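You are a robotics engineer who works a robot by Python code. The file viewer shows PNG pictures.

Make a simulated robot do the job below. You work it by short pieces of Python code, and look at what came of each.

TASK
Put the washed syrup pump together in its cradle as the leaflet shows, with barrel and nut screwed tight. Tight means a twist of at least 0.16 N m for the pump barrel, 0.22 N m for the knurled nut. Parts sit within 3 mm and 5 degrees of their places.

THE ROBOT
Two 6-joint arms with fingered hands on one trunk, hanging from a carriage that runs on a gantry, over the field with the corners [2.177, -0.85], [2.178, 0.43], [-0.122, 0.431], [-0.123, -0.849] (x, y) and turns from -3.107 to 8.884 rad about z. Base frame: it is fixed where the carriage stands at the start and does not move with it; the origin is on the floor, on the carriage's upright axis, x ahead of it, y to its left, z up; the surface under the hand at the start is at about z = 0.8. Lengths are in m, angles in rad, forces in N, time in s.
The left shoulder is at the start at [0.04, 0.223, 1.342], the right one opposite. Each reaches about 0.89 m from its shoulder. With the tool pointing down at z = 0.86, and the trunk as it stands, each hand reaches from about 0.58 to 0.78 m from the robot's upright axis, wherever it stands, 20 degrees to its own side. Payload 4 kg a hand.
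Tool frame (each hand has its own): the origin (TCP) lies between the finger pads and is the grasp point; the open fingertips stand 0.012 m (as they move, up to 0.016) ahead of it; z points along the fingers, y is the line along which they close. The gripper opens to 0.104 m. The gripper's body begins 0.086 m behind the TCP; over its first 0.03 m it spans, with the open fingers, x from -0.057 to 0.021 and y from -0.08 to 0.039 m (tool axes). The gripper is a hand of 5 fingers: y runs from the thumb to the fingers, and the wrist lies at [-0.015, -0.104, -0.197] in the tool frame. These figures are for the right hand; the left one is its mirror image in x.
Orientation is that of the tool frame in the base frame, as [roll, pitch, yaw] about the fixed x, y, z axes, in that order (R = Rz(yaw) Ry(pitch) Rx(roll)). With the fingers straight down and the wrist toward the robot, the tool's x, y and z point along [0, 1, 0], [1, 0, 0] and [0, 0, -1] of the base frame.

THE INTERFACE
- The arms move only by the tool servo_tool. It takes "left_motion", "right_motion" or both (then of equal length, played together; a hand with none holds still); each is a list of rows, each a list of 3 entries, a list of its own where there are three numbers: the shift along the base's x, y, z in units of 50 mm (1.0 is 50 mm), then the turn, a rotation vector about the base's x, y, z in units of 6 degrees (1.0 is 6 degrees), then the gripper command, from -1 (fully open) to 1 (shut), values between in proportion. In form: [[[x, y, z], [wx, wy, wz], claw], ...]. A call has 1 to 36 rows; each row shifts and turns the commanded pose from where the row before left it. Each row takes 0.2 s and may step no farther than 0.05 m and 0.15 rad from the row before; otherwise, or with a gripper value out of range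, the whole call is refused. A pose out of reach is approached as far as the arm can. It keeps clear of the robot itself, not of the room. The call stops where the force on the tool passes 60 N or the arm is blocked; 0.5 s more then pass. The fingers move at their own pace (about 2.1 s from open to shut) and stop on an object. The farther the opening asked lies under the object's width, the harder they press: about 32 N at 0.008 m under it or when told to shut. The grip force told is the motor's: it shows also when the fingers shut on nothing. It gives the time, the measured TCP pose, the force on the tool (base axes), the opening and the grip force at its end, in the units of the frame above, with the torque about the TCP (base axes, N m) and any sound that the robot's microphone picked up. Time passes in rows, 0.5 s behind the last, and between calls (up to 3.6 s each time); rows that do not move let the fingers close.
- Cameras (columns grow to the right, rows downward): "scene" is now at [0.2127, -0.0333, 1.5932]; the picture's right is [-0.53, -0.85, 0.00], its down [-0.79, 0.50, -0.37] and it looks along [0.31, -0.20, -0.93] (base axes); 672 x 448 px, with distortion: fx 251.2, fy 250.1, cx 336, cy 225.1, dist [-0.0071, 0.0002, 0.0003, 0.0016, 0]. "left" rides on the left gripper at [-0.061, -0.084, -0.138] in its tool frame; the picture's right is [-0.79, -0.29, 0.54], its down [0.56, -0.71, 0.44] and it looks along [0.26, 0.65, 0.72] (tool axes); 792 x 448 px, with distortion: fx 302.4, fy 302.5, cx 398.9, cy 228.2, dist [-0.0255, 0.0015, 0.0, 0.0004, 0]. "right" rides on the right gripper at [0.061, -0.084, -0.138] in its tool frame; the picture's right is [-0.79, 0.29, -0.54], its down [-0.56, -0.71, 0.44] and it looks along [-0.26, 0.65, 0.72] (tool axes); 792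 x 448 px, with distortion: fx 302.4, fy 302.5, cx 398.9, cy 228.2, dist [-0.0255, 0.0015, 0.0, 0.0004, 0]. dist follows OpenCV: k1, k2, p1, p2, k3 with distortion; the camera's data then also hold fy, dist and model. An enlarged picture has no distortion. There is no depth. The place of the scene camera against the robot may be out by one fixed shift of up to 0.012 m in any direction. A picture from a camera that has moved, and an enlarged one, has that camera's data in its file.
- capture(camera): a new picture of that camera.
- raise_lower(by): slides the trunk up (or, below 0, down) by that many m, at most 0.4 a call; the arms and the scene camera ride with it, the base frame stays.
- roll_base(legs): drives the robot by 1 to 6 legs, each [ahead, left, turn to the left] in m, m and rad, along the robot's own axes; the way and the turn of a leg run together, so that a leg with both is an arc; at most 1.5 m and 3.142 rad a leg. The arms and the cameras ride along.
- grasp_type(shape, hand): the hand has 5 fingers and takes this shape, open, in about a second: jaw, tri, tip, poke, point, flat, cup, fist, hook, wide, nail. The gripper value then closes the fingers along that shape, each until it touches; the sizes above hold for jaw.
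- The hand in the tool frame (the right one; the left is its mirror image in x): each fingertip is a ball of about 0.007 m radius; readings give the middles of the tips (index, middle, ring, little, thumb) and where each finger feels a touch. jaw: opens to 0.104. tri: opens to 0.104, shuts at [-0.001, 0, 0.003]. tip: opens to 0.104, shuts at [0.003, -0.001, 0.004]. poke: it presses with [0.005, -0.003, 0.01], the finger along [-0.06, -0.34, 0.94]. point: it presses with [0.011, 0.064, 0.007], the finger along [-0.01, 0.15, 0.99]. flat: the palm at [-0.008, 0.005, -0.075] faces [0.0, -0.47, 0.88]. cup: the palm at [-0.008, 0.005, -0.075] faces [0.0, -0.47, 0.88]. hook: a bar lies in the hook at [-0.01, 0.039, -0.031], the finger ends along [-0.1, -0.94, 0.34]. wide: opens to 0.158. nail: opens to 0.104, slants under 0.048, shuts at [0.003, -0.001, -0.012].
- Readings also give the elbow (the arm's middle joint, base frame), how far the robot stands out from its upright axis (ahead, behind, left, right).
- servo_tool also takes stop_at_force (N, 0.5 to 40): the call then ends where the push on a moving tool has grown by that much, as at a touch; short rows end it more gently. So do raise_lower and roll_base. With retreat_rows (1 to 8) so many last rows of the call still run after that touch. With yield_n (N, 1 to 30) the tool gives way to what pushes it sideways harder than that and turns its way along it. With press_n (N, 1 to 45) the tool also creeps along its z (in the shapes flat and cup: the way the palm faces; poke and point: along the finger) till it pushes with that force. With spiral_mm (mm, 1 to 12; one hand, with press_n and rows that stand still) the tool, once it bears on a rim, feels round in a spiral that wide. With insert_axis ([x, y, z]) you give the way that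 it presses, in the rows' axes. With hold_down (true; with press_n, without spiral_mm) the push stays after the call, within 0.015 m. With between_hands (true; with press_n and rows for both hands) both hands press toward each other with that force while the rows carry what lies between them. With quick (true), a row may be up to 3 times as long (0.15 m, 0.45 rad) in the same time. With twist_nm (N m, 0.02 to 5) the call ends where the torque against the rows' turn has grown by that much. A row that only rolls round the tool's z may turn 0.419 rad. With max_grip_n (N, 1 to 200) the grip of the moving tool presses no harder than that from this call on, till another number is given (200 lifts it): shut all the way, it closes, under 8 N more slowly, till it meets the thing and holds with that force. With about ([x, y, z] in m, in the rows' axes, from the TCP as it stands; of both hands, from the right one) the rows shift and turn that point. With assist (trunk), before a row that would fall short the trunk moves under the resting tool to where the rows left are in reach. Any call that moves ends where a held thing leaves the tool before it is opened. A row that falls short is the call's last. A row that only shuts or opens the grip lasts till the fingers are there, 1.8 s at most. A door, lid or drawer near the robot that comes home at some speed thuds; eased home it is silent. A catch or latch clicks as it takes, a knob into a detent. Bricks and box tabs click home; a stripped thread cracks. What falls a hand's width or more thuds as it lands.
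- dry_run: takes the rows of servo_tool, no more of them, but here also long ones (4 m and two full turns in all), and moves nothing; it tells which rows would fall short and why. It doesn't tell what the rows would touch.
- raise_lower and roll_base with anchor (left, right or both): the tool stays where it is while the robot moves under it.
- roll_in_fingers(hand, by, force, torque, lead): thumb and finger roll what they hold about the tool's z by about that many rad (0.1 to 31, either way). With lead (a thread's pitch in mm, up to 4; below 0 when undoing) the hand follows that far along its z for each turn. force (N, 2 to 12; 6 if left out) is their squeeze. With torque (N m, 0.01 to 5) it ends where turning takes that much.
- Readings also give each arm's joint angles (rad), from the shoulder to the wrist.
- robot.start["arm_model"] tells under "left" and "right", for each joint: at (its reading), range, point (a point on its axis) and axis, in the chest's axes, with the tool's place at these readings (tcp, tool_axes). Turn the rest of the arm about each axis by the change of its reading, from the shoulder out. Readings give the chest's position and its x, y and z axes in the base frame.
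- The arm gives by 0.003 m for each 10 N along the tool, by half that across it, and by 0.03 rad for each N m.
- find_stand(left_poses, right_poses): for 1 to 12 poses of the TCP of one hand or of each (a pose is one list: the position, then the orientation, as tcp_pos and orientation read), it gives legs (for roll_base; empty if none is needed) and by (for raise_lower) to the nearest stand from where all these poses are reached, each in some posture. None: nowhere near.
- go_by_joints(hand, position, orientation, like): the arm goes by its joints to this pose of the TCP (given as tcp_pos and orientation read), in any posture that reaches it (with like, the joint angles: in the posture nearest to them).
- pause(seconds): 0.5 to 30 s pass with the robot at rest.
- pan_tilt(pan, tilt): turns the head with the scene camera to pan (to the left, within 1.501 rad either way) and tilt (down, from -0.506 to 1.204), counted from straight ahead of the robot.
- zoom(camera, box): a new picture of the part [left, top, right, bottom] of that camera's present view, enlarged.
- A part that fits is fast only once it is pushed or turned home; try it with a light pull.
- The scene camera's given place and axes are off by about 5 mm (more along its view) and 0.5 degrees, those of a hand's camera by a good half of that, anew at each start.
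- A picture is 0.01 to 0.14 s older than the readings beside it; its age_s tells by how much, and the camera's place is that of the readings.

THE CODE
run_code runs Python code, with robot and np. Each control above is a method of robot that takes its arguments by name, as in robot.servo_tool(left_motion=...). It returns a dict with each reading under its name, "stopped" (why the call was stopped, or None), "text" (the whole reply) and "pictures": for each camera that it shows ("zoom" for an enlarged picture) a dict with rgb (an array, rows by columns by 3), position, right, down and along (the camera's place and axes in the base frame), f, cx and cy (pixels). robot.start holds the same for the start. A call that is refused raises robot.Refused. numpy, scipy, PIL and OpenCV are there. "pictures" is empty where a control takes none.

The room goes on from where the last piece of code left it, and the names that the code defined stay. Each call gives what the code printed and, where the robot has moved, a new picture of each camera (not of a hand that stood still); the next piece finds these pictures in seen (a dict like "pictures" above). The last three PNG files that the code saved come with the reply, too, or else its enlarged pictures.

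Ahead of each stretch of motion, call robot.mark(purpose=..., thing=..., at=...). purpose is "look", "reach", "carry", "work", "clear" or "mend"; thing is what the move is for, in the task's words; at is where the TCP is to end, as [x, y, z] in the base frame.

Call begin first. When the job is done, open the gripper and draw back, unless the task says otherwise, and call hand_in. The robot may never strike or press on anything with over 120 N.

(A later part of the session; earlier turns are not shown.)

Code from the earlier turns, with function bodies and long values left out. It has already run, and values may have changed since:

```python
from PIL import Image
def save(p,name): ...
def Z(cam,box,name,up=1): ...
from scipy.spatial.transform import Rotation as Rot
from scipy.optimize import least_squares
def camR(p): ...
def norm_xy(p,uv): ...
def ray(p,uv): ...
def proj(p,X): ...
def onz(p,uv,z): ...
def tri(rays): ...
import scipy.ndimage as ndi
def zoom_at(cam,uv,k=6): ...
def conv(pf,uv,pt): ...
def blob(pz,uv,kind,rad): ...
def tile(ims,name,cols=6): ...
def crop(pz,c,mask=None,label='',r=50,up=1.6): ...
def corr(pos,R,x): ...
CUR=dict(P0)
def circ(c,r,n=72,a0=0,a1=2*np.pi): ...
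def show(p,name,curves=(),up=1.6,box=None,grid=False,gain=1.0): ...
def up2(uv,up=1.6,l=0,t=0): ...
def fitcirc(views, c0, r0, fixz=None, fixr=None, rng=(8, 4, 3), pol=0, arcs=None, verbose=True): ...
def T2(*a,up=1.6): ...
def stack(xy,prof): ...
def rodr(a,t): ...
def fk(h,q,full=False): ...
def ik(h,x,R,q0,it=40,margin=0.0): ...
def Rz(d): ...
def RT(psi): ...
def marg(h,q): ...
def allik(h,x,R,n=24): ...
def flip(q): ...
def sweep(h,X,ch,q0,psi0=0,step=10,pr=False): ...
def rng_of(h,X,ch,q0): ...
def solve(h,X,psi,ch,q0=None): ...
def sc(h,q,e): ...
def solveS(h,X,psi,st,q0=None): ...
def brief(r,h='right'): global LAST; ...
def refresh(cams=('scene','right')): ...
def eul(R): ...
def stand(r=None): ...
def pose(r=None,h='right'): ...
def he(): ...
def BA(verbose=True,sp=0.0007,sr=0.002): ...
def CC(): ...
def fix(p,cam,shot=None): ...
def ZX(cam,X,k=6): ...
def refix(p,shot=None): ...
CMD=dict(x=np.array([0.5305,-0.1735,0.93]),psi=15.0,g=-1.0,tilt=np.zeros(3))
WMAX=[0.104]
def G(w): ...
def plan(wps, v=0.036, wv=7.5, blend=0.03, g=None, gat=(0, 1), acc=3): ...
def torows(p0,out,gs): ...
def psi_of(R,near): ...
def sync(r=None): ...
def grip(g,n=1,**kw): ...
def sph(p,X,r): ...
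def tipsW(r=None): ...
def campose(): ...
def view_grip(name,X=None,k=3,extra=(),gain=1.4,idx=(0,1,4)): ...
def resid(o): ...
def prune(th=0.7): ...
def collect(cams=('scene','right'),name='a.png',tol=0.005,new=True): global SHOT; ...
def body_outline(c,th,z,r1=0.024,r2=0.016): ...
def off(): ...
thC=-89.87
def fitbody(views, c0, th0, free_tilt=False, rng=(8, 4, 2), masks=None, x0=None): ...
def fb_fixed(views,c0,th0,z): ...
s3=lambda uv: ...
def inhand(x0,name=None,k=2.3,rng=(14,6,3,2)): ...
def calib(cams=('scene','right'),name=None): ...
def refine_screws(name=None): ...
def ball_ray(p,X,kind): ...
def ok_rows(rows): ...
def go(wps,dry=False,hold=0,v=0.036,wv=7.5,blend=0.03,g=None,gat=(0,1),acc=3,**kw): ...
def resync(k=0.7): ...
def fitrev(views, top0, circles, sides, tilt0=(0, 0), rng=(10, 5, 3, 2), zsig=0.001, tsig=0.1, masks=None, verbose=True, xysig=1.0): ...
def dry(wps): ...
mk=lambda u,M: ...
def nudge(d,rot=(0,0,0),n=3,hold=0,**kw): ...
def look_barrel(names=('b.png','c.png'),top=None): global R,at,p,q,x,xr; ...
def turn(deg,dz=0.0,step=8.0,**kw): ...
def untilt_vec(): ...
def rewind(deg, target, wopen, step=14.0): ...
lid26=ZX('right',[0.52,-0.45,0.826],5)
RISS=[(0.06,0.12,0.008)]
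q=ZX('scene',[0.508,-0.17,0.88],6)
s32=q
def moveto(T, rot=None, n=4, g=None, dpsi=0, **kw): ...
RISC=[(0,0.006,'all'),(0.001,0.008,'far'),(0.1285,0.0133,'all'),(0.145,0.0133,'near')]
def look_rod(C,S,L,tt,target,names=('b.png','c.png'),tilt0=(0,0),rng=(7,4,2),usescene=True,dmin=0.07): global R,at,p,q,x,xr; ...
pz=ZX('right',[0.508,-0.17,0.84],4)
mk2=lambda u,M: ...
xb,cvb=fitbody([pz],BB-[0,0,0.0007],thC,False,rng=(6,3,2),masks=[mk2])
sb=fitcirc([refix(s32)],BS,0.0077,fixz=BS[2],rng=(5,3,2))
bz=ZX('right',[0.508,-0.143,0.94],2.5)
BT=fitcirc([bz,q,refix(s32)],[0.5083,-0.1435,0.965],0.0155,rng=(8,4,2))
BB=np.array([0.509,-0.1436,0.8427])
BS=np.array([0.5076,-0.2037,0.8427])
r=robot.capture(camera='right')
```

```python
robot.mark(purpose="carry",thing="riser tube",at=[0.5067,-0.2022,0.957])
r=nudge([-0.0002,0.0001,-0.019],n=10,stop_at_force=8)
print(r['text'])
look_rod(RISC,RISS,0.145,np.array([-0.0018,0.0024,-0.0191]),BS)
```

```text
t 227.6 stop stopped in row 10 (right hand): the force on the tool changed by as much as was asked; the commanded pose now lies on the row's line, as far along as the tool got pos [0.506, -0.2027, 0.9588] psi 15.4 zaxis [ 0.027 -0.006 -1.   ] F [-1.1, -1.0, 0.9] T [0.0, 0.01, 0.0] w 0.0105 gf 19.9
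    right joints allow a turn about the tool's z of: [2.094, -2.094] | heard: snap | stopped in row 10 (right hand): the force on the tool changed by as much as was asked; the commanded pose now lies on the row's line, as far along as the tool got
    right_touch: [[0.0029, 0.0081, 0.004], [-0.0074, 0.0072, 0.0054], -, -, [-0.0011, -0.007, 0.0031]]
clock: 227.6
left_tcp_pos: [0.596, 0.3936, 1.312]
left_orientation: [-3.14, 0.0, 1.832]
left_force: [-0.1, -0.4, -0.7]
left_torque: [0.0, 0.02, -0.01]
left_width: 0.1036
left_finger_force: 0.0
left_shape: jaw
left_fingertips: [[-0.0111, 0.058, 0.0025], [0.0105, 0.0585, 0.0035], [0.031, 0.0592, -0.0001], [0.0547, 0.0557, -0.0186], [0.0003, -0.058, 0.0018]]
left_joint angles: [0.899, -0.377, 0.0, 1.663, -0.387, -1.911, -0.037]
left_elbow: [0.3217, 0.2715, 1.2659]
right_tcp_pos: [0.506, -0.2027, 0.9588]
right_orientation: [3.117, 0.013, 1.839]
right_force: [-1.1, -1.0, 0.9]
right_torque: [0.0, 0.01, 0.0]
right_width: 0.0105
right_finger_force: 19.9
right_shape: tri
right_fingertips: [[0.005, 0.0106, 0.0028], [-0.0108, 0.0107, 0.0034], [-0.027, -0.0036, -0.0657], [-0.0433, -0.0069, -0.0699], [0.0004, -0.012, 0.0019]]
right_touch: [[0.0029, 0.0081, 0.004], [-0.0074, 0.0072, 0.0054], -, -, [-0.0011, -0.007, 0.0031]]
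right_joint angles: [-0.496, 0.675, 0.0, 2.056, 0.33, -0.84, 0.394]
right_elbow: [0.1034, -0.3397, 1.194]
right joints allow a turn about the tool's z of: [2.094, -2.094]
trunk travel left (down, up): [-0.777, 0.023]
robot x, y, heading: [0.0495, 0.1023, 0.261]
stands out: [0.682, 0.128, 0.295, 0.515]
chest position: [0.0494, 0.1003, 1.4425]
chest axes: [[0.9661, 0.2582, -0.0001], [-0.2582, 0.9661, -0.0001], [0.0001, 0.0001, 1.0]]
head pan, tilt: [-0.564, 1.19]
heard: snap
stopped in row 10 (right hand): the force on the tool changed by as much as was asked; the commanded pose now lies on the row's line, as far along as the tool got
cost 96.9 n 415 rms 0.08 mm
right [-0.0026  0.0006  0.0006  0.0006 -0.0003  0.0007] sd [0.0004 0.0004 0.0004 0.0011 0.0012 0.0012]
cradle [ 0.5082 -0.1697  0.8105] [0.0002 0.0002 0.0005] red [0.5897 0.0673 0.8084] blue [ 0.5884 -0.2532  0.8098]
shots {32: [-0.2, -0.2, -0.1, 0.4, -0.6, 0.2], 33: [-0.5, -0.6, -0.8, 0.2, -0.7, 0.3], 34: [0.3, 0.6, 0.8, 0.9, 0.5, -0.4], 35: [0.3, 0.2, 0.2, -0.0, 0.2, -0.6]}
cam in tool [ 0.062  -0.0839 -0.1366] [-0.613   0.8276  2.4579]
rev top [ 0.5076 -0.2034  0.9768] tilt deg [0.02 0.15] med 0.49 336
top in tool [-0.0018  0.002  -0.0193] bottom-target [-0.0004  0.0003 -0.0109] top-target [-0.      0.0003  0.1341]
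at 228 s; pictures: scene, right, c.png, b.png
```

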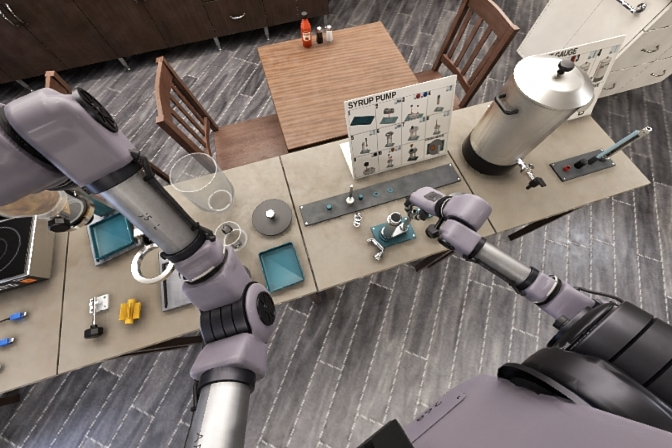

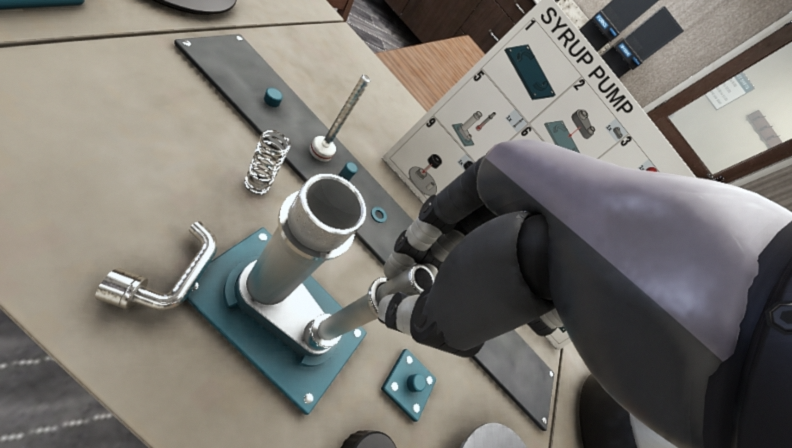

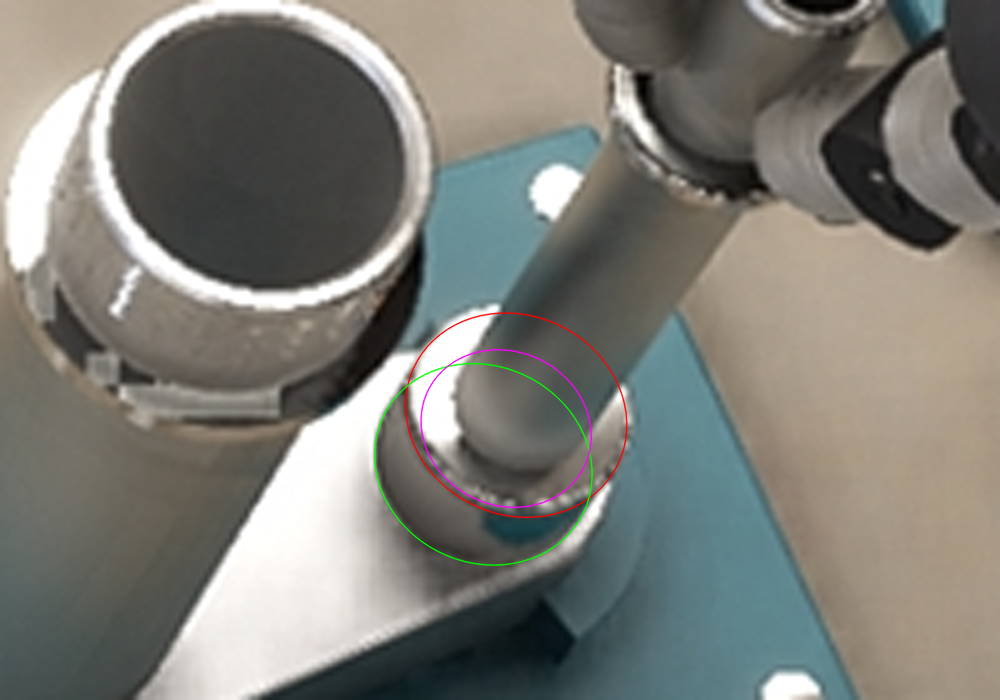

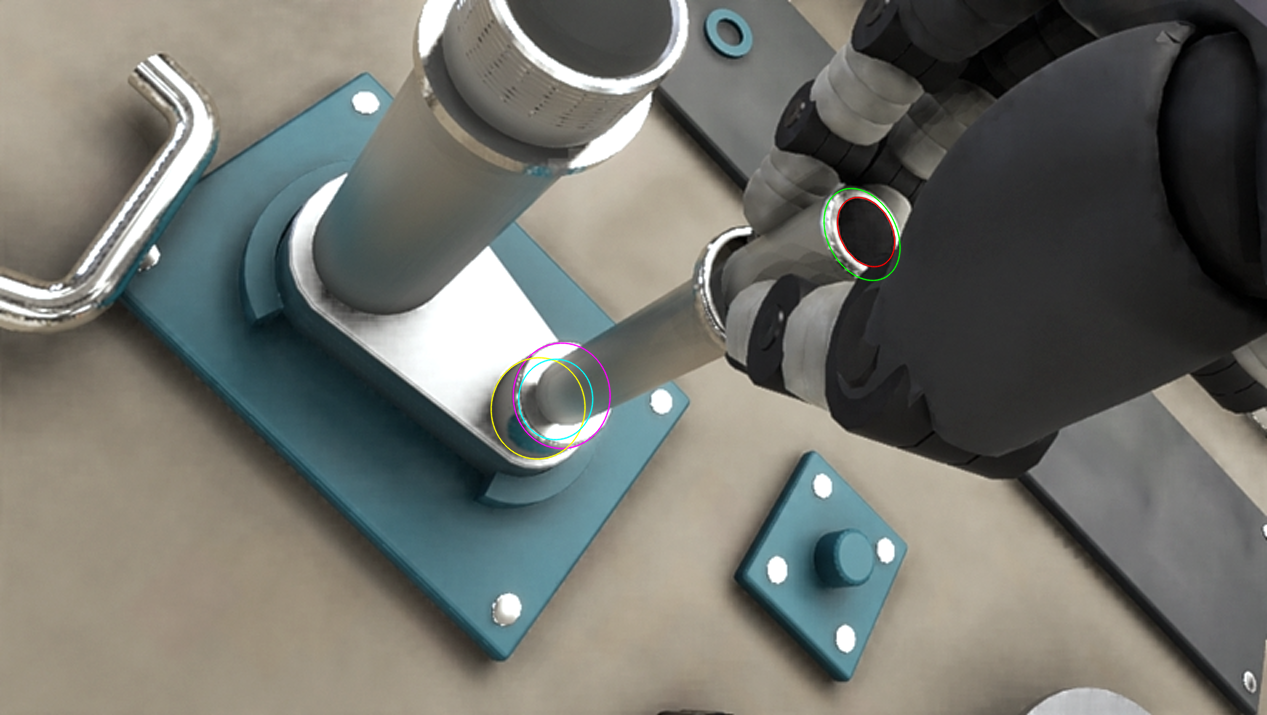

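```python
RT_TOP=np.array([0.5076,-0.2034,0.9768])
def go(wps,dry=False,hold=0,v=0.036,wv=7.5,blend=0.03,g=None,gat=(0,1),acc=3,lev=None,pre=None,**kw):
    p0,out,gs=plan(wps,v,wv,blend,g,gat,acc); rows=torows(p0,out,gs)
    if lev is not None:
        tv=np.array(lev,float); k=min(4,len(rows))
        for i in range(k):
            a=np.radians(out[i,3]-p0[3]); t=Rot.from_rotvec([0,0,a]).apply(tv)/k/6
            rows[i][1][0]=round(float(t[0]),5); rows[i][1][1]=round(float(t[1]),5)
    if pre is not None:
        for r_,g_ in zip(rows,gs):
            if g_==CMD['g']: r_[2]=float(pre)
        rows=[[[0,0,0],[0,0,0],float(pre)]]+rows
    rows=rows+[[[0,0,0],[0,0,0],rows[-1][2]]]*hold
    ok,t=ok_rows(rows)
    if dry: print(len(rows),'rows',t); return ok
    assert ok,t
    assert len(rows)<=36,len(rows)
    r=brief(robot.servo_tool(right_motion=rows,**kw))
    CMD['g']=float(rows[-1][2])
    if r['stopped'] or 'out of reach' in r['text']: sync(r)
    else:
        CMD['x']=out[-1,:3]; CMD['psi']=out[-1,3]; print('    off cmd mm',((pose(r)[0]-CMD['x'])*1000).round(1))
    return r
print(CMD,campose()[0],untilt_vec())
LC=np.array([0.519,-0.4495,0.8278]); psi=-20
T=LC+RT(psi)@[0.006,0,0]
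wps=[(0.510,-0.222,1.005,15),(0.517,-0.33,1.0,-3),(T[0],T[1],0.905,psi)]
print(T, go(wps,dry=True,pre=G(0.04),lev=untilt_vec()*0.9))
print(dry([(T[0],T[1],0.905,psi),(T[0],T[1],0.81,psi),(T[0],T[1],1.0,psi),(0.508,-0.17,1.0,psi),(0.508,-0.17,0.93,psi)]))
```

```text
{'x': array([ 0.506 , -0.2027,  0.9588]), 'psi': np.float64(15.376097974343386), 'g': 1.0, 'tilt': array([0., 0., 0.])} [ 0.5057 -0.2024  0.9574] [0.3733 1.5541 0.    ]
13 rows right hand would fall short: row 5, 6, 7 (row 5: the arm can't take that pose from this posture; short by 0.006 m and 0.017 rad; another posture of the arm reaches the last pose; with assist the robot looks for a place from which the rows are in reach)
[ 0.5211 -0.4439  0.8278] False
(False, "right hand would fall short: row 3, 4 (row 3: the arm can't take that pose from this posture; short by 0.036 m and 0.0 rad; another posture of the arm reaches the last pose; with assist the robot looks for a place from which the rows are in reach)")
at 228 s; pictures: scene
```

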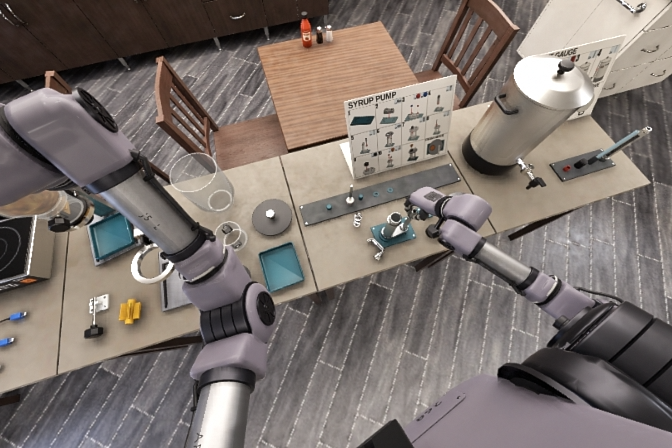

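```python
st=stand(); print(st); qn=np.array(LAST['right_joint angles'])
for X,ps in [((0.506,-0.2027,0.9588),15),((0.51,-0.222,1.005),15),((0.517,-0.33,1.0),-3),((0.52,-0.444,0.905),-20),((0.52,-0.444,1.0),-20),((0.52,-0.444,0.82),-20),((0.508,-0.17,1.0),-20),((0.508,-0.17,1.0),0),((0.51,-0.144,1.0),15),((0.51,-0.144,1.09),15),((0.51,-0.144,1.09),60),((0.51,-0.144,1.12),90)]:
    q,e=solveS('right',X,ps,st,qn); x_,R_,P_,A_=fk('right',q,True); print(X,ps,q.round(2),round(e,4),'elbow',P_[2].round(3),'wrist',P_[4].round(3))
print(solveS('right',(0.506,-0.2027,0.9588),15,st)[0])
for z in(0.98,0.99,1.0,1.02,1.05,1.09): print(z,dry([(0.506,-0.2027,z,15)]),dry([(0.51,-0.25,z,15)])[0],dry([(0.51,-0.33,z,0)])[0],dry([(0.51,-0.144,z,15)])[0])
```

```text
[0.0494, 0.1003, 1.4425, np.float64(14.963157330892114)]
(0.506, -0.2027, 0.9588) 15 [-0.49  0.7   0.    2.06  0.37 -0.86  0.41] 0.0 elbow [-0.057 -0.445 -0.247] wrist [ 0.259 -0.426 -0.286]
(0.51, -0.222, 1.005) 15 [-0.65  1.06  0.    2.14  0.36 -0.73  0.77] 0.0001 elbow [-0.039 -0.523 -0.153] wrist [ 0.257 -0.445 -0.24 ]
(0.517, -0.33, 1.0) -3 [-1.    1.4   0.    2.03  0.43 -0.41  1.19] 0.1606 elbow [ 0.008 -0.562 -0.057] wrist [ 0.231 -0.485 -0.271]
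(0.52, -0.444, 0.905) -20 [-0.56  0.96  0.    1.49  0.3  -0.49  1.08] 0.0 elbow [-0.04  -0.505 -0.183] wrist [ 0.22 -0.6  -0.34]
(0.52, -0.444, 1.0) -20 [-0.76  1.23  0.    1.67  0.38 -0.54  1.35] 0.1236 elbow [-0.017 -0.547 -0.105] wrist [ 0.242 -0.588 -0.285]
(0.52, -0.444, 0.82) -20 [-0.28  0.7   0.    1.16  0.37 -0.4   0.67] 0.0001 elbow [-0.005 -0.444 -0.261] wrist [ 0.22  -0.6   -0.425]
(0.508, -0.17, 1.0) -20 [-0.29  0.26  0.    2.15 -0.17 -1.37  0.74] 0.0 elbow [-0.025 -0.313 -0.327] wrist [ 0.279 -0.332 -0.245]
(0.508, -0.17, 1.0) 0 [-0.38  0.48  0.    2.19  0.11 -1.2   0.57] 0.0 elbow [-0.044 -0.381 -0.296] wrist [ 0.269 -0.367 -0.245]
(0.51, -0.144, 1.0) 15 [-0.35  0.49  0.    2.2   0.28 -1.16  0.31] 0.0 elbow [-0.036 -0.385 -0.296] wrist [ 0.278 -0.37  -0.245]
(0.51, -0.144, 1.09) 15 [-0.35  0.8   0.    2.42  0.41 -1.29  0.59] 0.0001 elbow [-0.015 -0.469 -0.236] wrist [ 0.278 -0.37  -0.155]
(0.51, -0.144, 1.09) 60 [-0.47  1.43  0.    2.28  1.25 -0.66 -0.14] 0.0359 elbow [ 0.045 -0.564 -0.058] wrist [ 0.323 -0.433 -0.155]
(0.51, -0.144, 1.12) 90 [-0.74  2.33  0.    1.9   2.86 -0.53 -1.95] 0.1273 elbow [ 0.222 -0.472  0.156] wrist [ 0.395 -0.473 -0.112]
[-0.4897  0.6997  0.      2.06    0.3653 -0.8646  0.4083]
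0.98 (True, 'every row is in reach') True False True
0.99 (True, 'every row is in reach') True False True
1.0 (True, 'every row is in reach') True False True
1.02 (True, 'every row is in reach') False False True
1.05 (False, "right hand would fall short: row 1 (row 1: the arm can't take that pose from this posture; short by 0.009 m and 0.0 rad; the last pose is in reach with the trunk moved by -0.45 m; with assist the robot looks for a place from which the rows are in reach)") False False True
1.09 (False, "right hand would fall short: row 1 (row 1: the arm can't take that pose from this posture; short by 0.049 m and 0.0 rad; the last pose is in reach with the trunk moved by -0.4 m; with assist the robot looks for a place from which the rows are in reach)") False False True
at 228 s; pictures: scene
```

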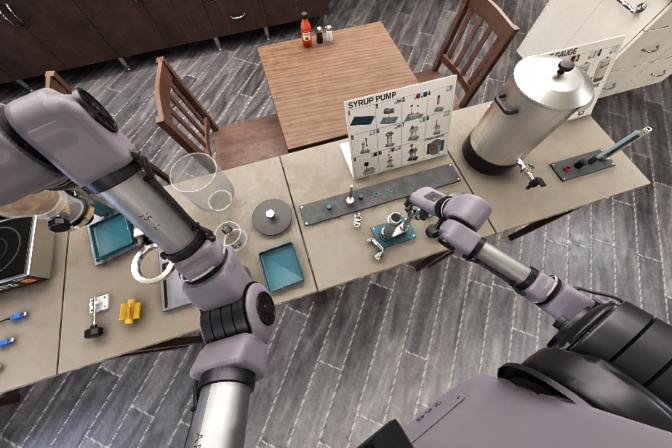

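```python
def zmax(x,y,ps,st=None,z0=0.86):
    st=st or stand(); q,e=solveS('right',(x,y,z0),ps,st)
    if e>1e-3: return None
    z=z0
    while z<1.2:
        q2,e=solveS('right',(x,y,z+0.005),ps,st,q)
        if e>1e-3 or abs(q2-q).max()>0.12: break
        q=q2; z+=0.005
    return round(z,3)
for ps in(15,0,-20,-30,-45,-60):
    print(ps,[zmax(0.513,y,ps) for y in(-0.144,-0.17,-0.2,-0.25,-0.3,-0.35,-0.4,-0.445)])
```

```text
15 [1.125, 1.08, 1.04, 0.995, 0.965, 0.945, 0.935, 0.935]
0 [1.145, 1.125, 1.07, 1.01, 0.975, 0.955, 0.94, 0.935]
-20 [1.165, 1.175, 1.145, 1.05, 1.0, 0.97, 0.955, 0.945]
-30 [1.16, 1.155, 1.175, 1.08, 1.02, 0.985, 0.96, 0.95]
-45 [1.15, 1.135, 1.13, 1.15, 1.055, 1.01, 0.98, 0.965]
-60 [1.13, 1.115, 1.1, 1.1, 1.105, 1.04, 1.005, 0.985]
at 228 s; pictures: none, as the robot has not moved
```

```python
psi=-35; T=LC+RT(psi)@[0.006,0,0]
wps=[(0.509,-0.217,0.992,12),(0.515,-0.30,0.97,-15),(T[0],T[1],0.895,psi)]
ok=go(wps,dry=True,pre=G(0.04),lev=untilt_vec()*0.9)
assert ok
robot.mark(purpose="reach",thing="lid",at=[float(T[0]),float(T[1]),0.822])
r=go(wps,pre=G(0.04),lev=untilt_vec()*0.9,g=-1,gat=(0.3,1))
r=brief(robot.grasp_type(shape='wide',hand='right')); print(r['right_fingertips']); WMAX[0]=0.158; CMD['g']=-1.0
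calib()
x,R=campose(); print(x,R[:,2])
p=ZX('right',LC,2); lid40=p
show(p,'b.png',[circ(LC,0.066),circ(LC+[0,0.026,0],0.019),circ(LC+[0,-0.034,0],0.009)])
```

```text
13 rows every row is in reach
t 231.8 stop None pos [0.5221, -0.4437, 0.8941] psi -35.1 zaxis [-0.002  0.004 -1.   ] F [-0.3, 0.0, -0.2] T [0.01, 0.01, 0.01] w 0.1015 gf 0.1
    right joints allow a turn about the tool's z of: [2.094, -0.524]
    off cmd mm [-0.3  0.9 -0.9]
t 232.7 stop None pos [0.5221, -0.4438, 0.894] psi -35.2 zaxis [-0.002 -0.001 -1.   ] F [1.0, 0.4, -0.3] T [-0.02, -0.01, -0.01] w 0.1475 gf 0.1
[[0.0143, 0.0844, -0.0163], [-0.0106, 0.0847, -0.0146], [-0.0332, 0.0762, -0.0129], [-0.058, 0.0713, -0.0319], [0.0003, -0.0846, -0.0126]]
cost 98.3 n 429 rms 0.08 mm
right [-0.0026  0.0005  0.0006  0.0006 -0.0002  0.0006] sd [0.0004 0.0003 0.0004 0.0011 0.0011 0.0011]
cradle [ 0.5082 -0.1696  0.8105] [0.0002 0.0002 0.0005] red [0.5897 0.0673 0.8084] blue [ 0.5884 -0.2532  0.8098]
shots {33: [-0.5, -0.7, -0.9, 0.2, -0.7, 0.3], 34: [0.3, 0.6, 0.7, 0.9, 0.5, -0.3], 35: [0.3, 0.1, 0.2, -0.0, 0.2, -0.6], 36: [-0.0, 0.2, 0.6, -0.5, 0.1, -0.5]}
cam in tool [ 0.0613 -0.0841 -0.1386] [-0.611   0.8286  2.4575]
[ 0.5219 -0.4437  0.894 ] [-0.0027 -0.0002 -1.    ]
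at 233 s; pictures: scene, right, b.png
```

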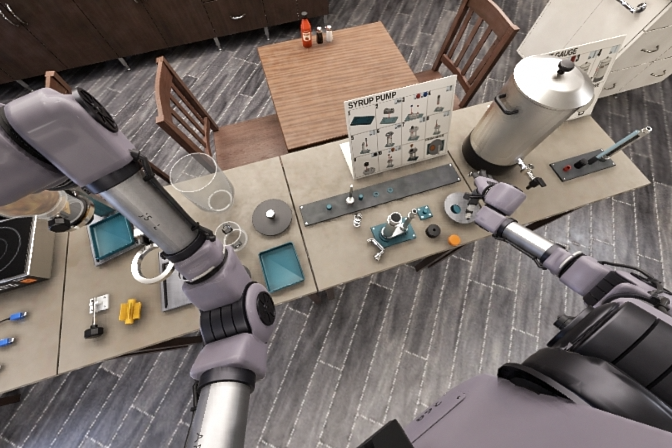

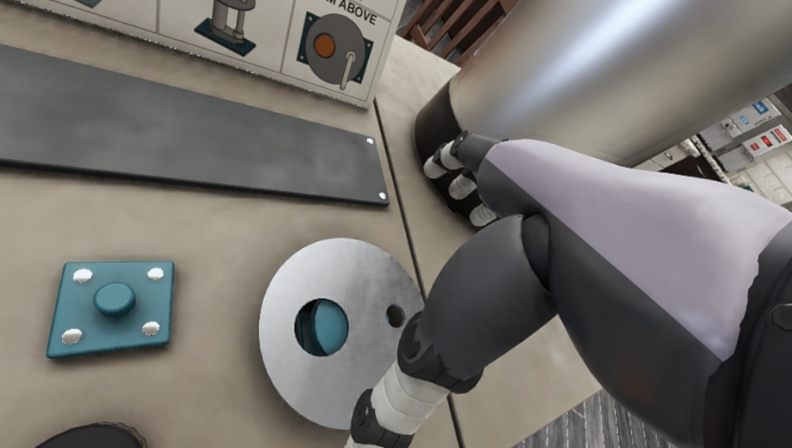

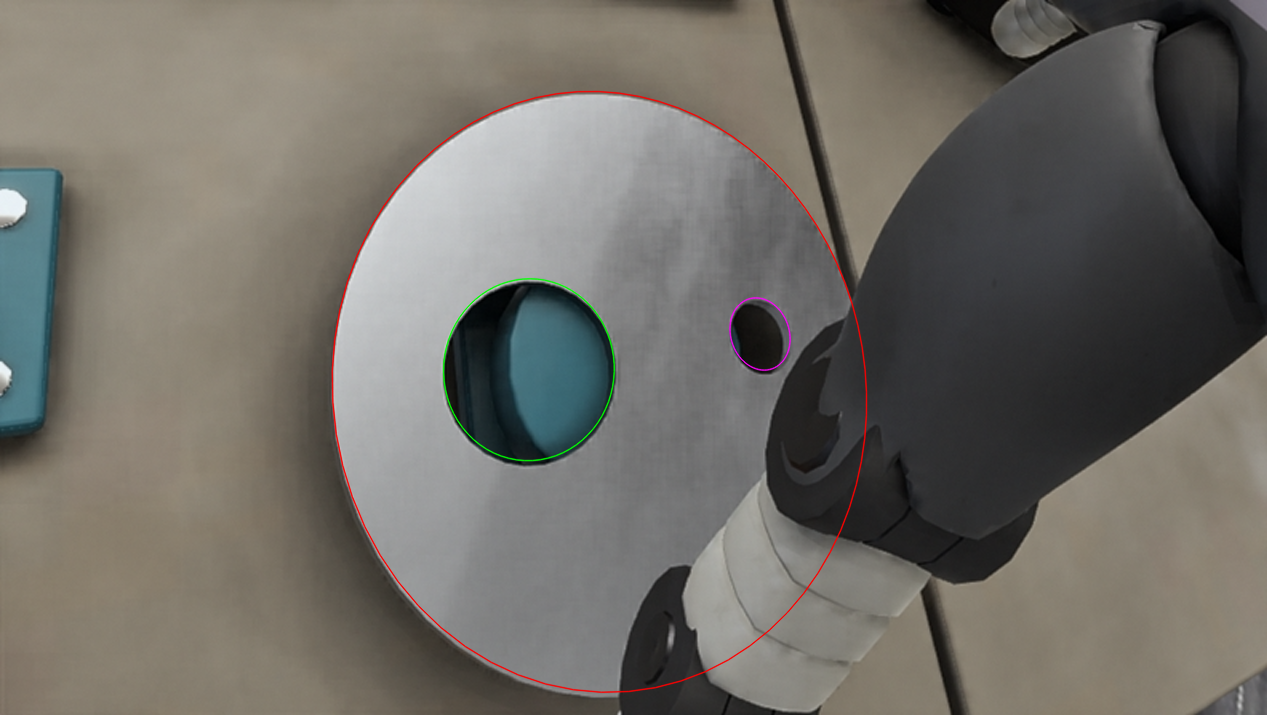

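```python
def edge_pts(p,g,Pw,Tw,w,thr=0.6):
    u=proj(p,Pw); t=proj(p,Pw+1e-4*Tw)-u; t/=np.linalg.norm(t,axis=1)[:,None]; n=np.stack([t[:,1],-t[:,0]],1)
    s=np.arange(-w,w+.01,.25); Q=u[:,None]+s[None,:,None]*n[:,None]
    V=np.stack([ndi.map_coordinates(g[...,k],[Q[...,1],Q[...,0]],order=1,mode='nearest') for k in range(3)],-1)
    Mg=np.linalg.norm(np.gradient(V,axis=1),axis=2); j=Mg.argmax(1); ok=(j>0)&(j<len(s)-1)&(Mg.max(1)>thr)
    ok&=(u[:,0]>2)&(u[:,1]>2)&(u[:,0]<g.shape[1]-2)&(u[:,1]<g.shape[0]-2)
    return ok,Q[np.arange(len(Pw)),j],n,u
LG=np.array([0.066,0.019,0.009,0.026,0.034,0.004])  # rim r, big r, small r, big off, small off, thickness
def lid_model(y,gm,cam):
    # y: top centre xyz, yaw (direction big->small, deg), tilts (rad about x,y)
    Rm=Rot.from_rotvec([y[4],y[5],0]).as_matrix()@Rz(y[3]); c=(np.array(cam)-y[:3])@Rm
    out=[]
    def arc(cx,r,z,a0,h,n):
        A=a0+np.linspace(-h,h,n); out.append((np.stack([cx+r*np.cos(A),r*np.sin(A),0*A+z],1),np.stack([-np.sin(A),np.cos(A),0*A],1)))
    a=np.arctan2(c[1],c[0]); D=np.hypot(c[0],c[1]); h=np.arccos(min(gm[0]/D,1))
    arc(0,gm[0],0,a+np.pi,np.pi-h,90)
    for cx,r,n in((-gm[3],gm[1],40),(gm[4],gm[2],25)):
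        a=np.arctan2(c[1],c[0]-cx); arc(cx,r,0,a,np.radians(95),n); arc(cx,r,-gm[5],a+np.pi,np.radians(65),n)
    return np.vstack([o[0] for o in out])@Rm.T+y[:3],np.vstack([o[1] for o in out])@Rm.T
def lid_curves(y,gm=None):
    gm=LG if gm is None else gm
    Rm=Rot.from_rotvec([y[4],y[5],0]).as_matrix()@Rz(y[3])
    return [circ([cx,0,z],r)@Rm.T+y[:3] for cx,r,z in((0,gm[0],0),(-gm[3],gm[1],0),(gm[4],gm[2],0),(0,gm[0],-gm[5]),(-gm[3],gm[1],-gm[5]),(gm[4],gm[2],-gm[5]))]
def lid_holes(y,gm=None):
    gm=LG if gm is None else gm
    Rm=Rot.from_rotvec([y[4],y[5],0]).as_matrix()@Rz(y[3]); return Rm@[-gm[3],0,-gm[5]]+y[:3],Rm@[gm[4],0,-gm[5]]+y[:3]
def fitlid(views,y0,free_geo=False,rng=(7,4,2),tsig=0.05,zsig=0.005,masks=None):
    v=np.array([*y0,*LG],float); v0=v.copy()
    Gs=[ndi.gaussian_filter(np.asarray(p['rgb']).astype(float),(1,1,0)) for p in views]
    for w in rng:
        data=[]
        for i,(p,g) in enumerate(zip(views,Gs)):
            Pw,Tw=lid_model(v[:6],v[6:],p['position']); ok,q,n,u=edge_pts(p,g,Pw,Tw,w)
            if masks and masks[i] is not None: ok&=masks[i](u)
            data.append((p,ok,q[ok],n[ok]))
        def f(z):
            r=np.concatenate([((proj(p,lid_model(z[:6],z[6:],p['position'])[0][ok])-q)*n).sum(1) for p,ok,q,n in data]); r=np.sign(r)*np.sqrt(np.log1p(r*r))
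            return np.concatenate([r,3*(z[4:6]-v0[4:6])/tsig,[3*(z[2]-v0[2])/zsig],3*(z[6:]-v0[6:])/(0.003 if free_geo else 1e-6)])
        so=least_squares(f,v,x_scale=[1e-3]*3+[1,0.01,0.01]+[1e-3]*6); v=so.x
    print('lid',v[:3].round(4),'yaw %.2f'%v[3],'tilt',np.degrees(v[4:6]).round(2),'geo',v[6:].round(5),'med',np.median(abs(so.fun)).round(2),len(so.fun))
    return v
pz=ZX('right',LC+[0,0.0,0],2.4)
V=[pz,refix(lid26)]
v=fitlid(V,[*LC,-90,0,0],True,tsig=0.001)
v1=fitlid([pz],[*LC,-90,0,0],True,tsig=0.001,zsig=0.0002)
show(pz,'a.png',lid_curves(v[:6],v[6:])); show(V[1],'b.png',lid_curves(v[:6],v[6:]))
```

```text
lid [ 0.518  -0.4493  0.8286] yaw -90.03 tilt [-0.01  0.  ] geo [0.0658 0.0191 0.0091 0.0262 0.0338 0.0038] med 0.24 399
lid [ 0.5182 -0.4496  0.8278] yaw -90.32 tilt [-0. -0.] geo [0.0659 0.0197 0.0088 0.0253 0.0336 0.0026] med 0.24 185
at 233 s; pictures: a.png, b.png
```

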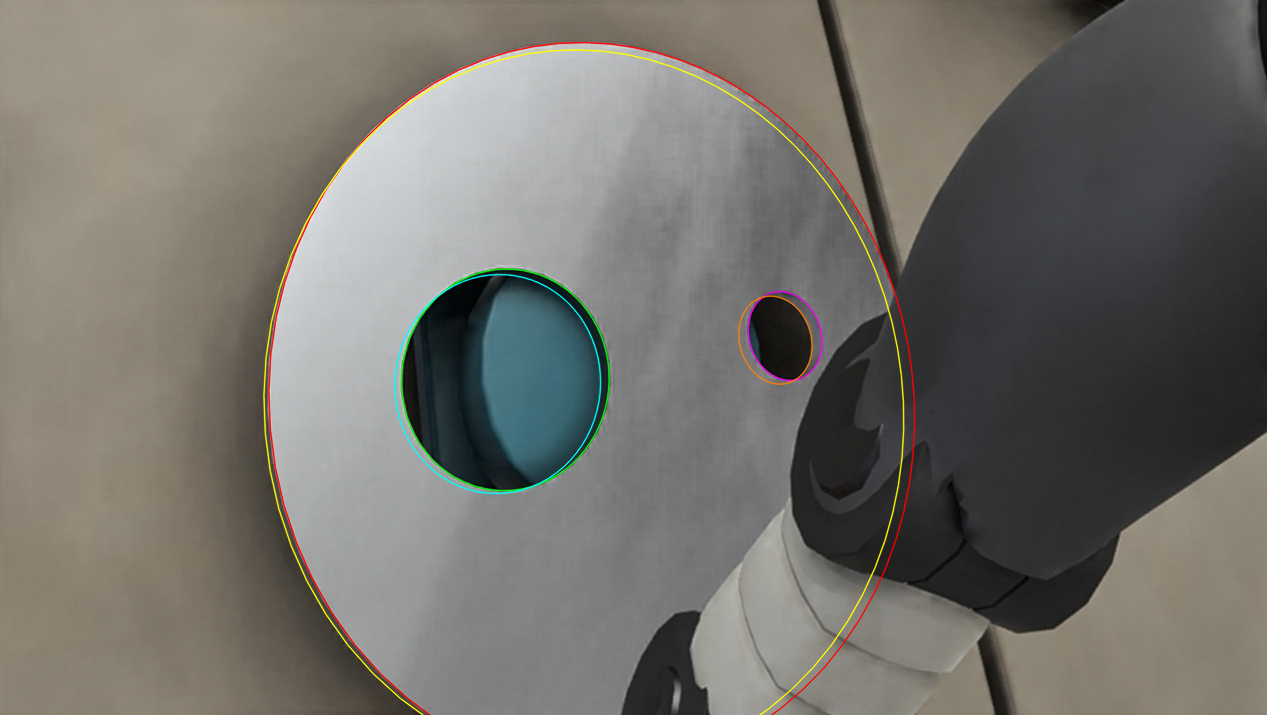

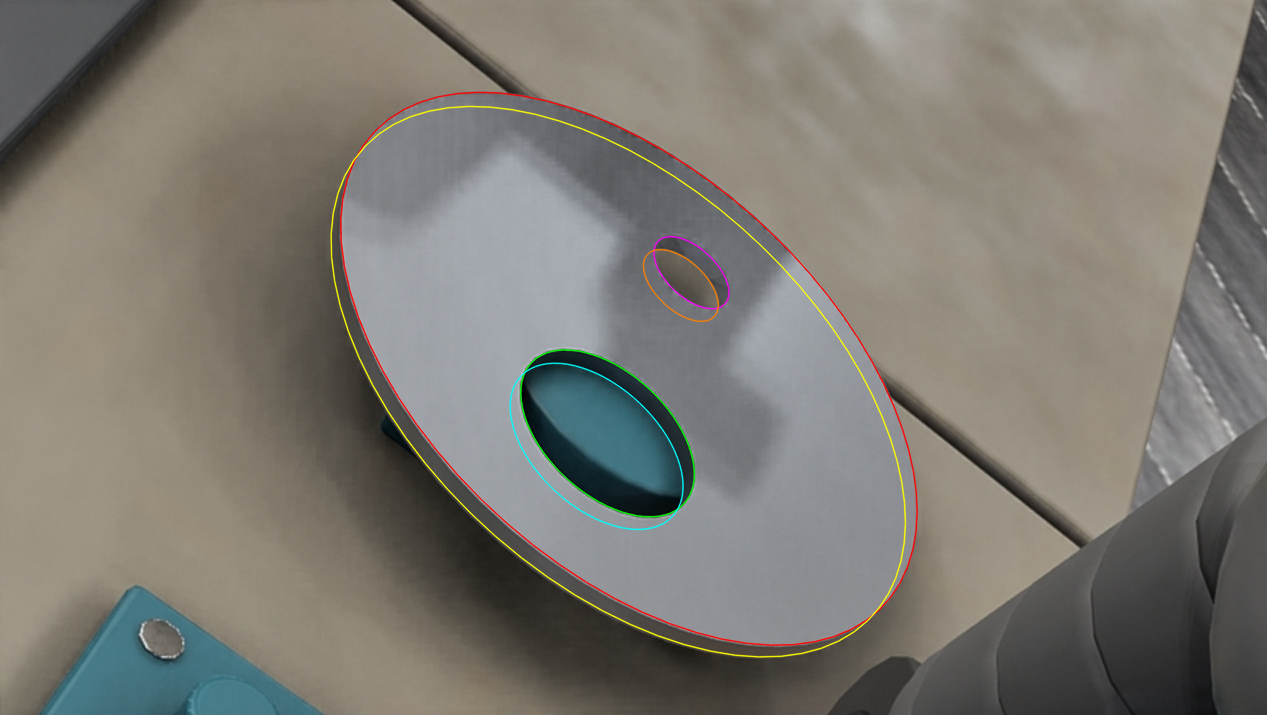

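```python
LY=v[:6].copy(); LC=LY[:3].copy(); print(LAST['right_shape'])
T=LC+RT(-35)@[0.004,0,0]; T[2]=0.8172
r=moveto(T,n=6,g=G(0.150))
print(r['right_fingertips'])
calib(); x,R=campose(); print(x,R[:,2],'lid in tool',R.T@(LC-x))
p=fix(CUR['right'],'right'); Tp=np.array(LAST['right_fingertips'])@R.T+x
show(p,'b.png',lid_curves(LY)[:3]+[sph(p,Tp[i],0.007) for i in range(5)],up=2)
```

```text
wide
t 234.5 stop None pos [0.5208, -0.4456, 0.815] psi -35.1 zaxis [ 0.003 -0.002 -1.   ] F [1.0, 0.2, 0.5] T [0.02, -0.01, 0.01] w 0.148 gf 0.0
    right joints allow a turn about the tool's z of: [1.571, -0.349]
[[0.0141, 0.0812, -0.0127], [-0.0095, 0.0819, -0.0122], [-0.0343, 0.0823, -0.0155], [-0.0591, 0.0749, -0.0357], [0.0009, -0.0823, -0.013]]
cost 100.7 n 442 rms 0.08 mm
right [-0.0026  0.0005  0.0006  0.0004 -0.0001  0.0009] sd [0.0004 0.0003 0.0004 0.001  0.0011 0.001 ]
cradle [ 0.5081 -0.1697  0.8105] [0.0002 0.0002 0.0005] red [0.5898 0.0673 0.8084] blue [ 0.5883 -0.2532  0.8098]
shots {34: [0.3, 0.6, 0.8, 0.9, 0.4, -0.4], 35: [0.3, 0.2, 0.2, -0.0, 0.1, -0.6], 36: [-0.0, 0.3, 0.7, -0.6, 0.0, -0.7], 37: [-0.0, -0.4, -0.4, 0.0, 0.9, 1.2]}
cam in tool [ 0.0613 -0.0833 -0.1372] [-0.6102  0.8295  2.4557]
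[ 0.5217 -0.4453  0.8148] [ 0.0047 -0.0021 -1.    ] lid in tool [-0.0054 -0.0007 -0.0139]
at 234 s; pictures: scene, right, b.png
```

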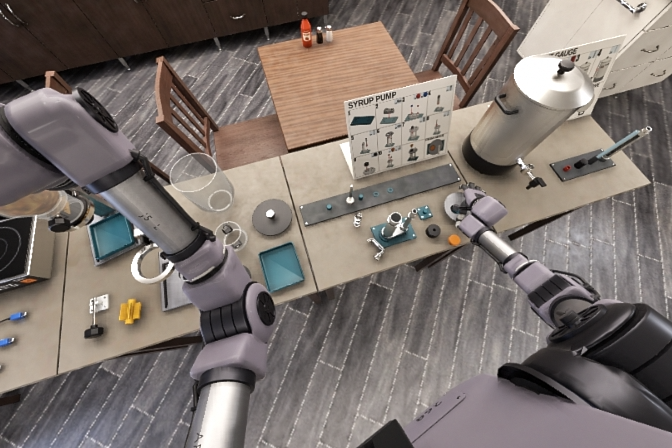

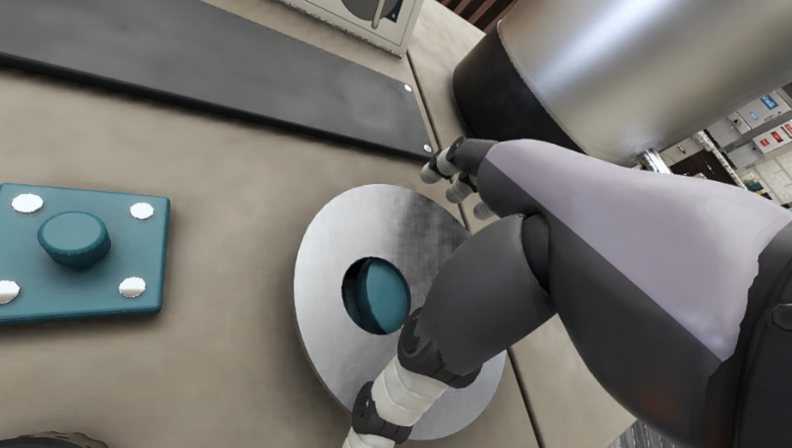

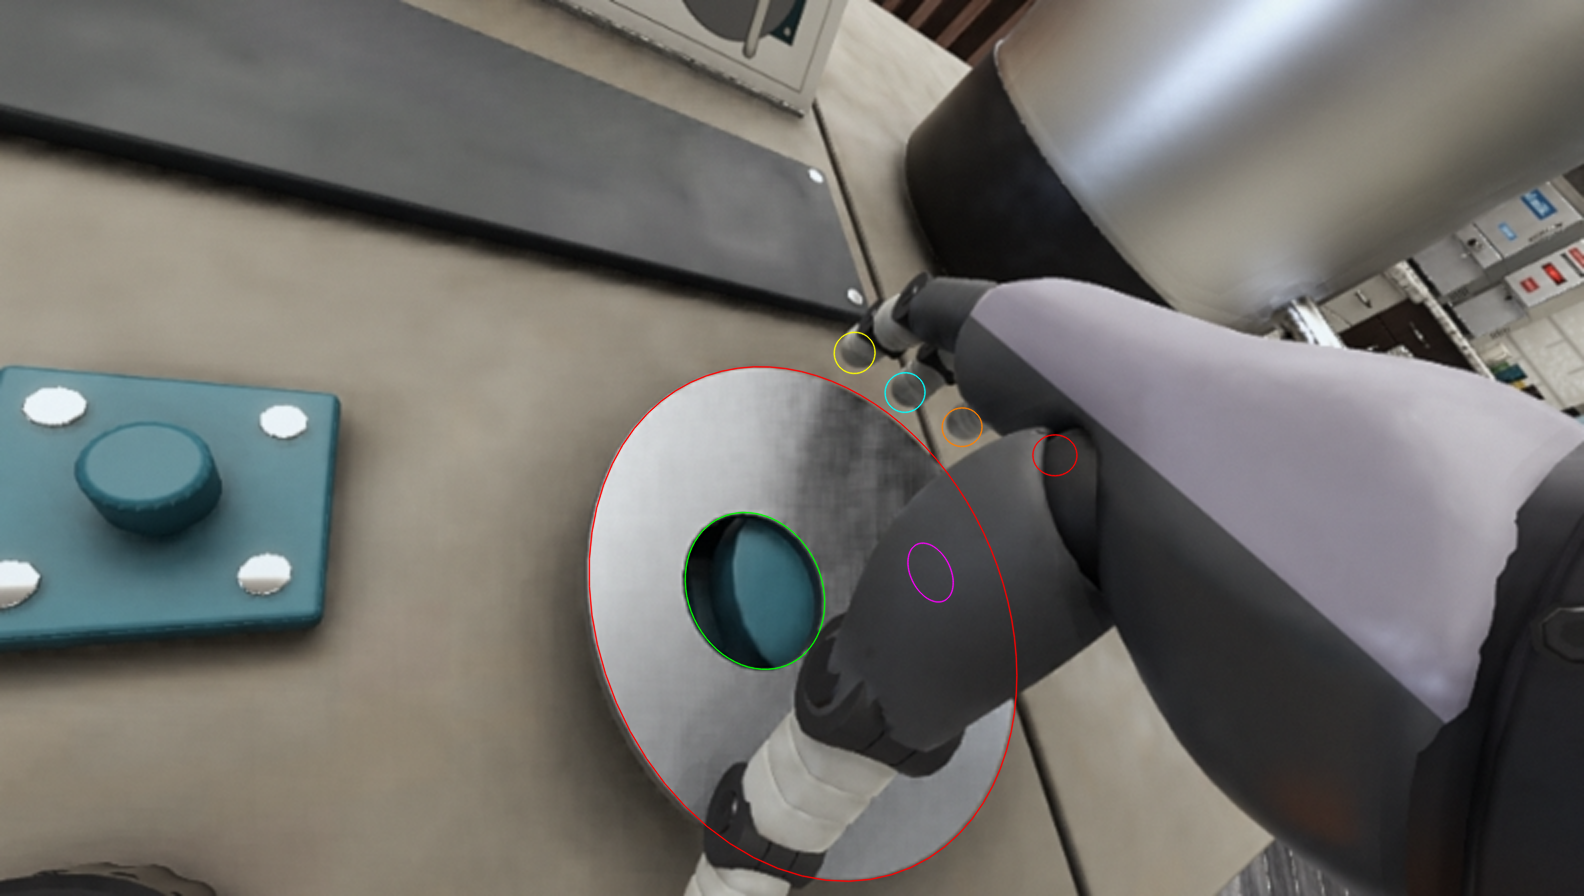

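```python
r=grip(G(0.122),max_grip_n=7)
calib(); x,R=campose()
def lid_look(y0,names=('a.png','b.png'),tsig=0.05,zsig=0.003,k=2.0,masks=None):
    global pl
    x,R=campose(); pl=ZX('right',y0[:3],k); v=fitlid([pl],y0,tsig=tsig,zsig=zsig,masks=masks)
    show(pl,names[0],lid_curves(v[:6])); print('in tool',(R.T@(v[:3]-x)).round(4)); return v[:6]
y1=lid_look(LY,tsig=0.01,zsig=0.0005)
```

```text
t 235.8 stop None pos [0.5216, -0.4464, 0.8161] psi -35.1 zaxis [ 0.004 -0.    -1.   ] F [0.0, 0.1, 0.8] T [-0.04, -0.04, 0.0] w 0.131 gf 6.8
    right joints allow a turn about the tool's z of: [1.571, -0.349]
    right_mean force: [-0.1, 0.48, 1.21]
    right_touch: [[0.0104, 0.064, -0.0102], [-0.01, 0.0663, -0.0057], [-0.0295, 0.0608, -0.0068], -, [0.0, -0.066, -0.0113]]
    tips [[0.0124, 0.0702, -0.0034], [-0.01, 0.0724, -0.0041], [-0.0324, 0.0672, -0.0036], [-0.0565, 0.0607, -0.0218], [-0.0008, -0.0744, -0.0054]]
cost 104.5 n 455 rms 0.08 mm
right [-0.0027  0.0006  0.0005  0.0004  0.0001  0.001 ] sd [0.0004 0.0003 0.0004 0.001  0.001  0.001 ]
cradle [ 0.5081 -0.1697  0.8105] [0.0002 0.0002 0.0005] red [0.5898 0.0673 0.8084] blue [ 0.5883 -0.2533  0.8098]
shots {35: [0.3, 0.2, 0.2, -0.0, 0.1, -0.7], 36: [0.1, 0.3, 0.7, -0.6, 0.1, -0.8], 37: [0.1, -0.4, -0.4, 0.1, 0.9, 1.2], 38: [-1.1, -0.0, -0.4, -0.8, -0.4, 0.7]}
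cam in tool [ 0.0611 -0.0836 -0.1379] [-0.6137  0.8295  2.4551]
lid [ 0.5186 -0.4508  0.8285] yaw -91.54 tilt [ 0.19 -0.07] geo [0.066 0.019 0.009 0.026 0.034 0.004] med 0.24 126
in tool [-0.0062  0.0006 -0.0127]
at 236 s; pictures: scene, right, a.png
```

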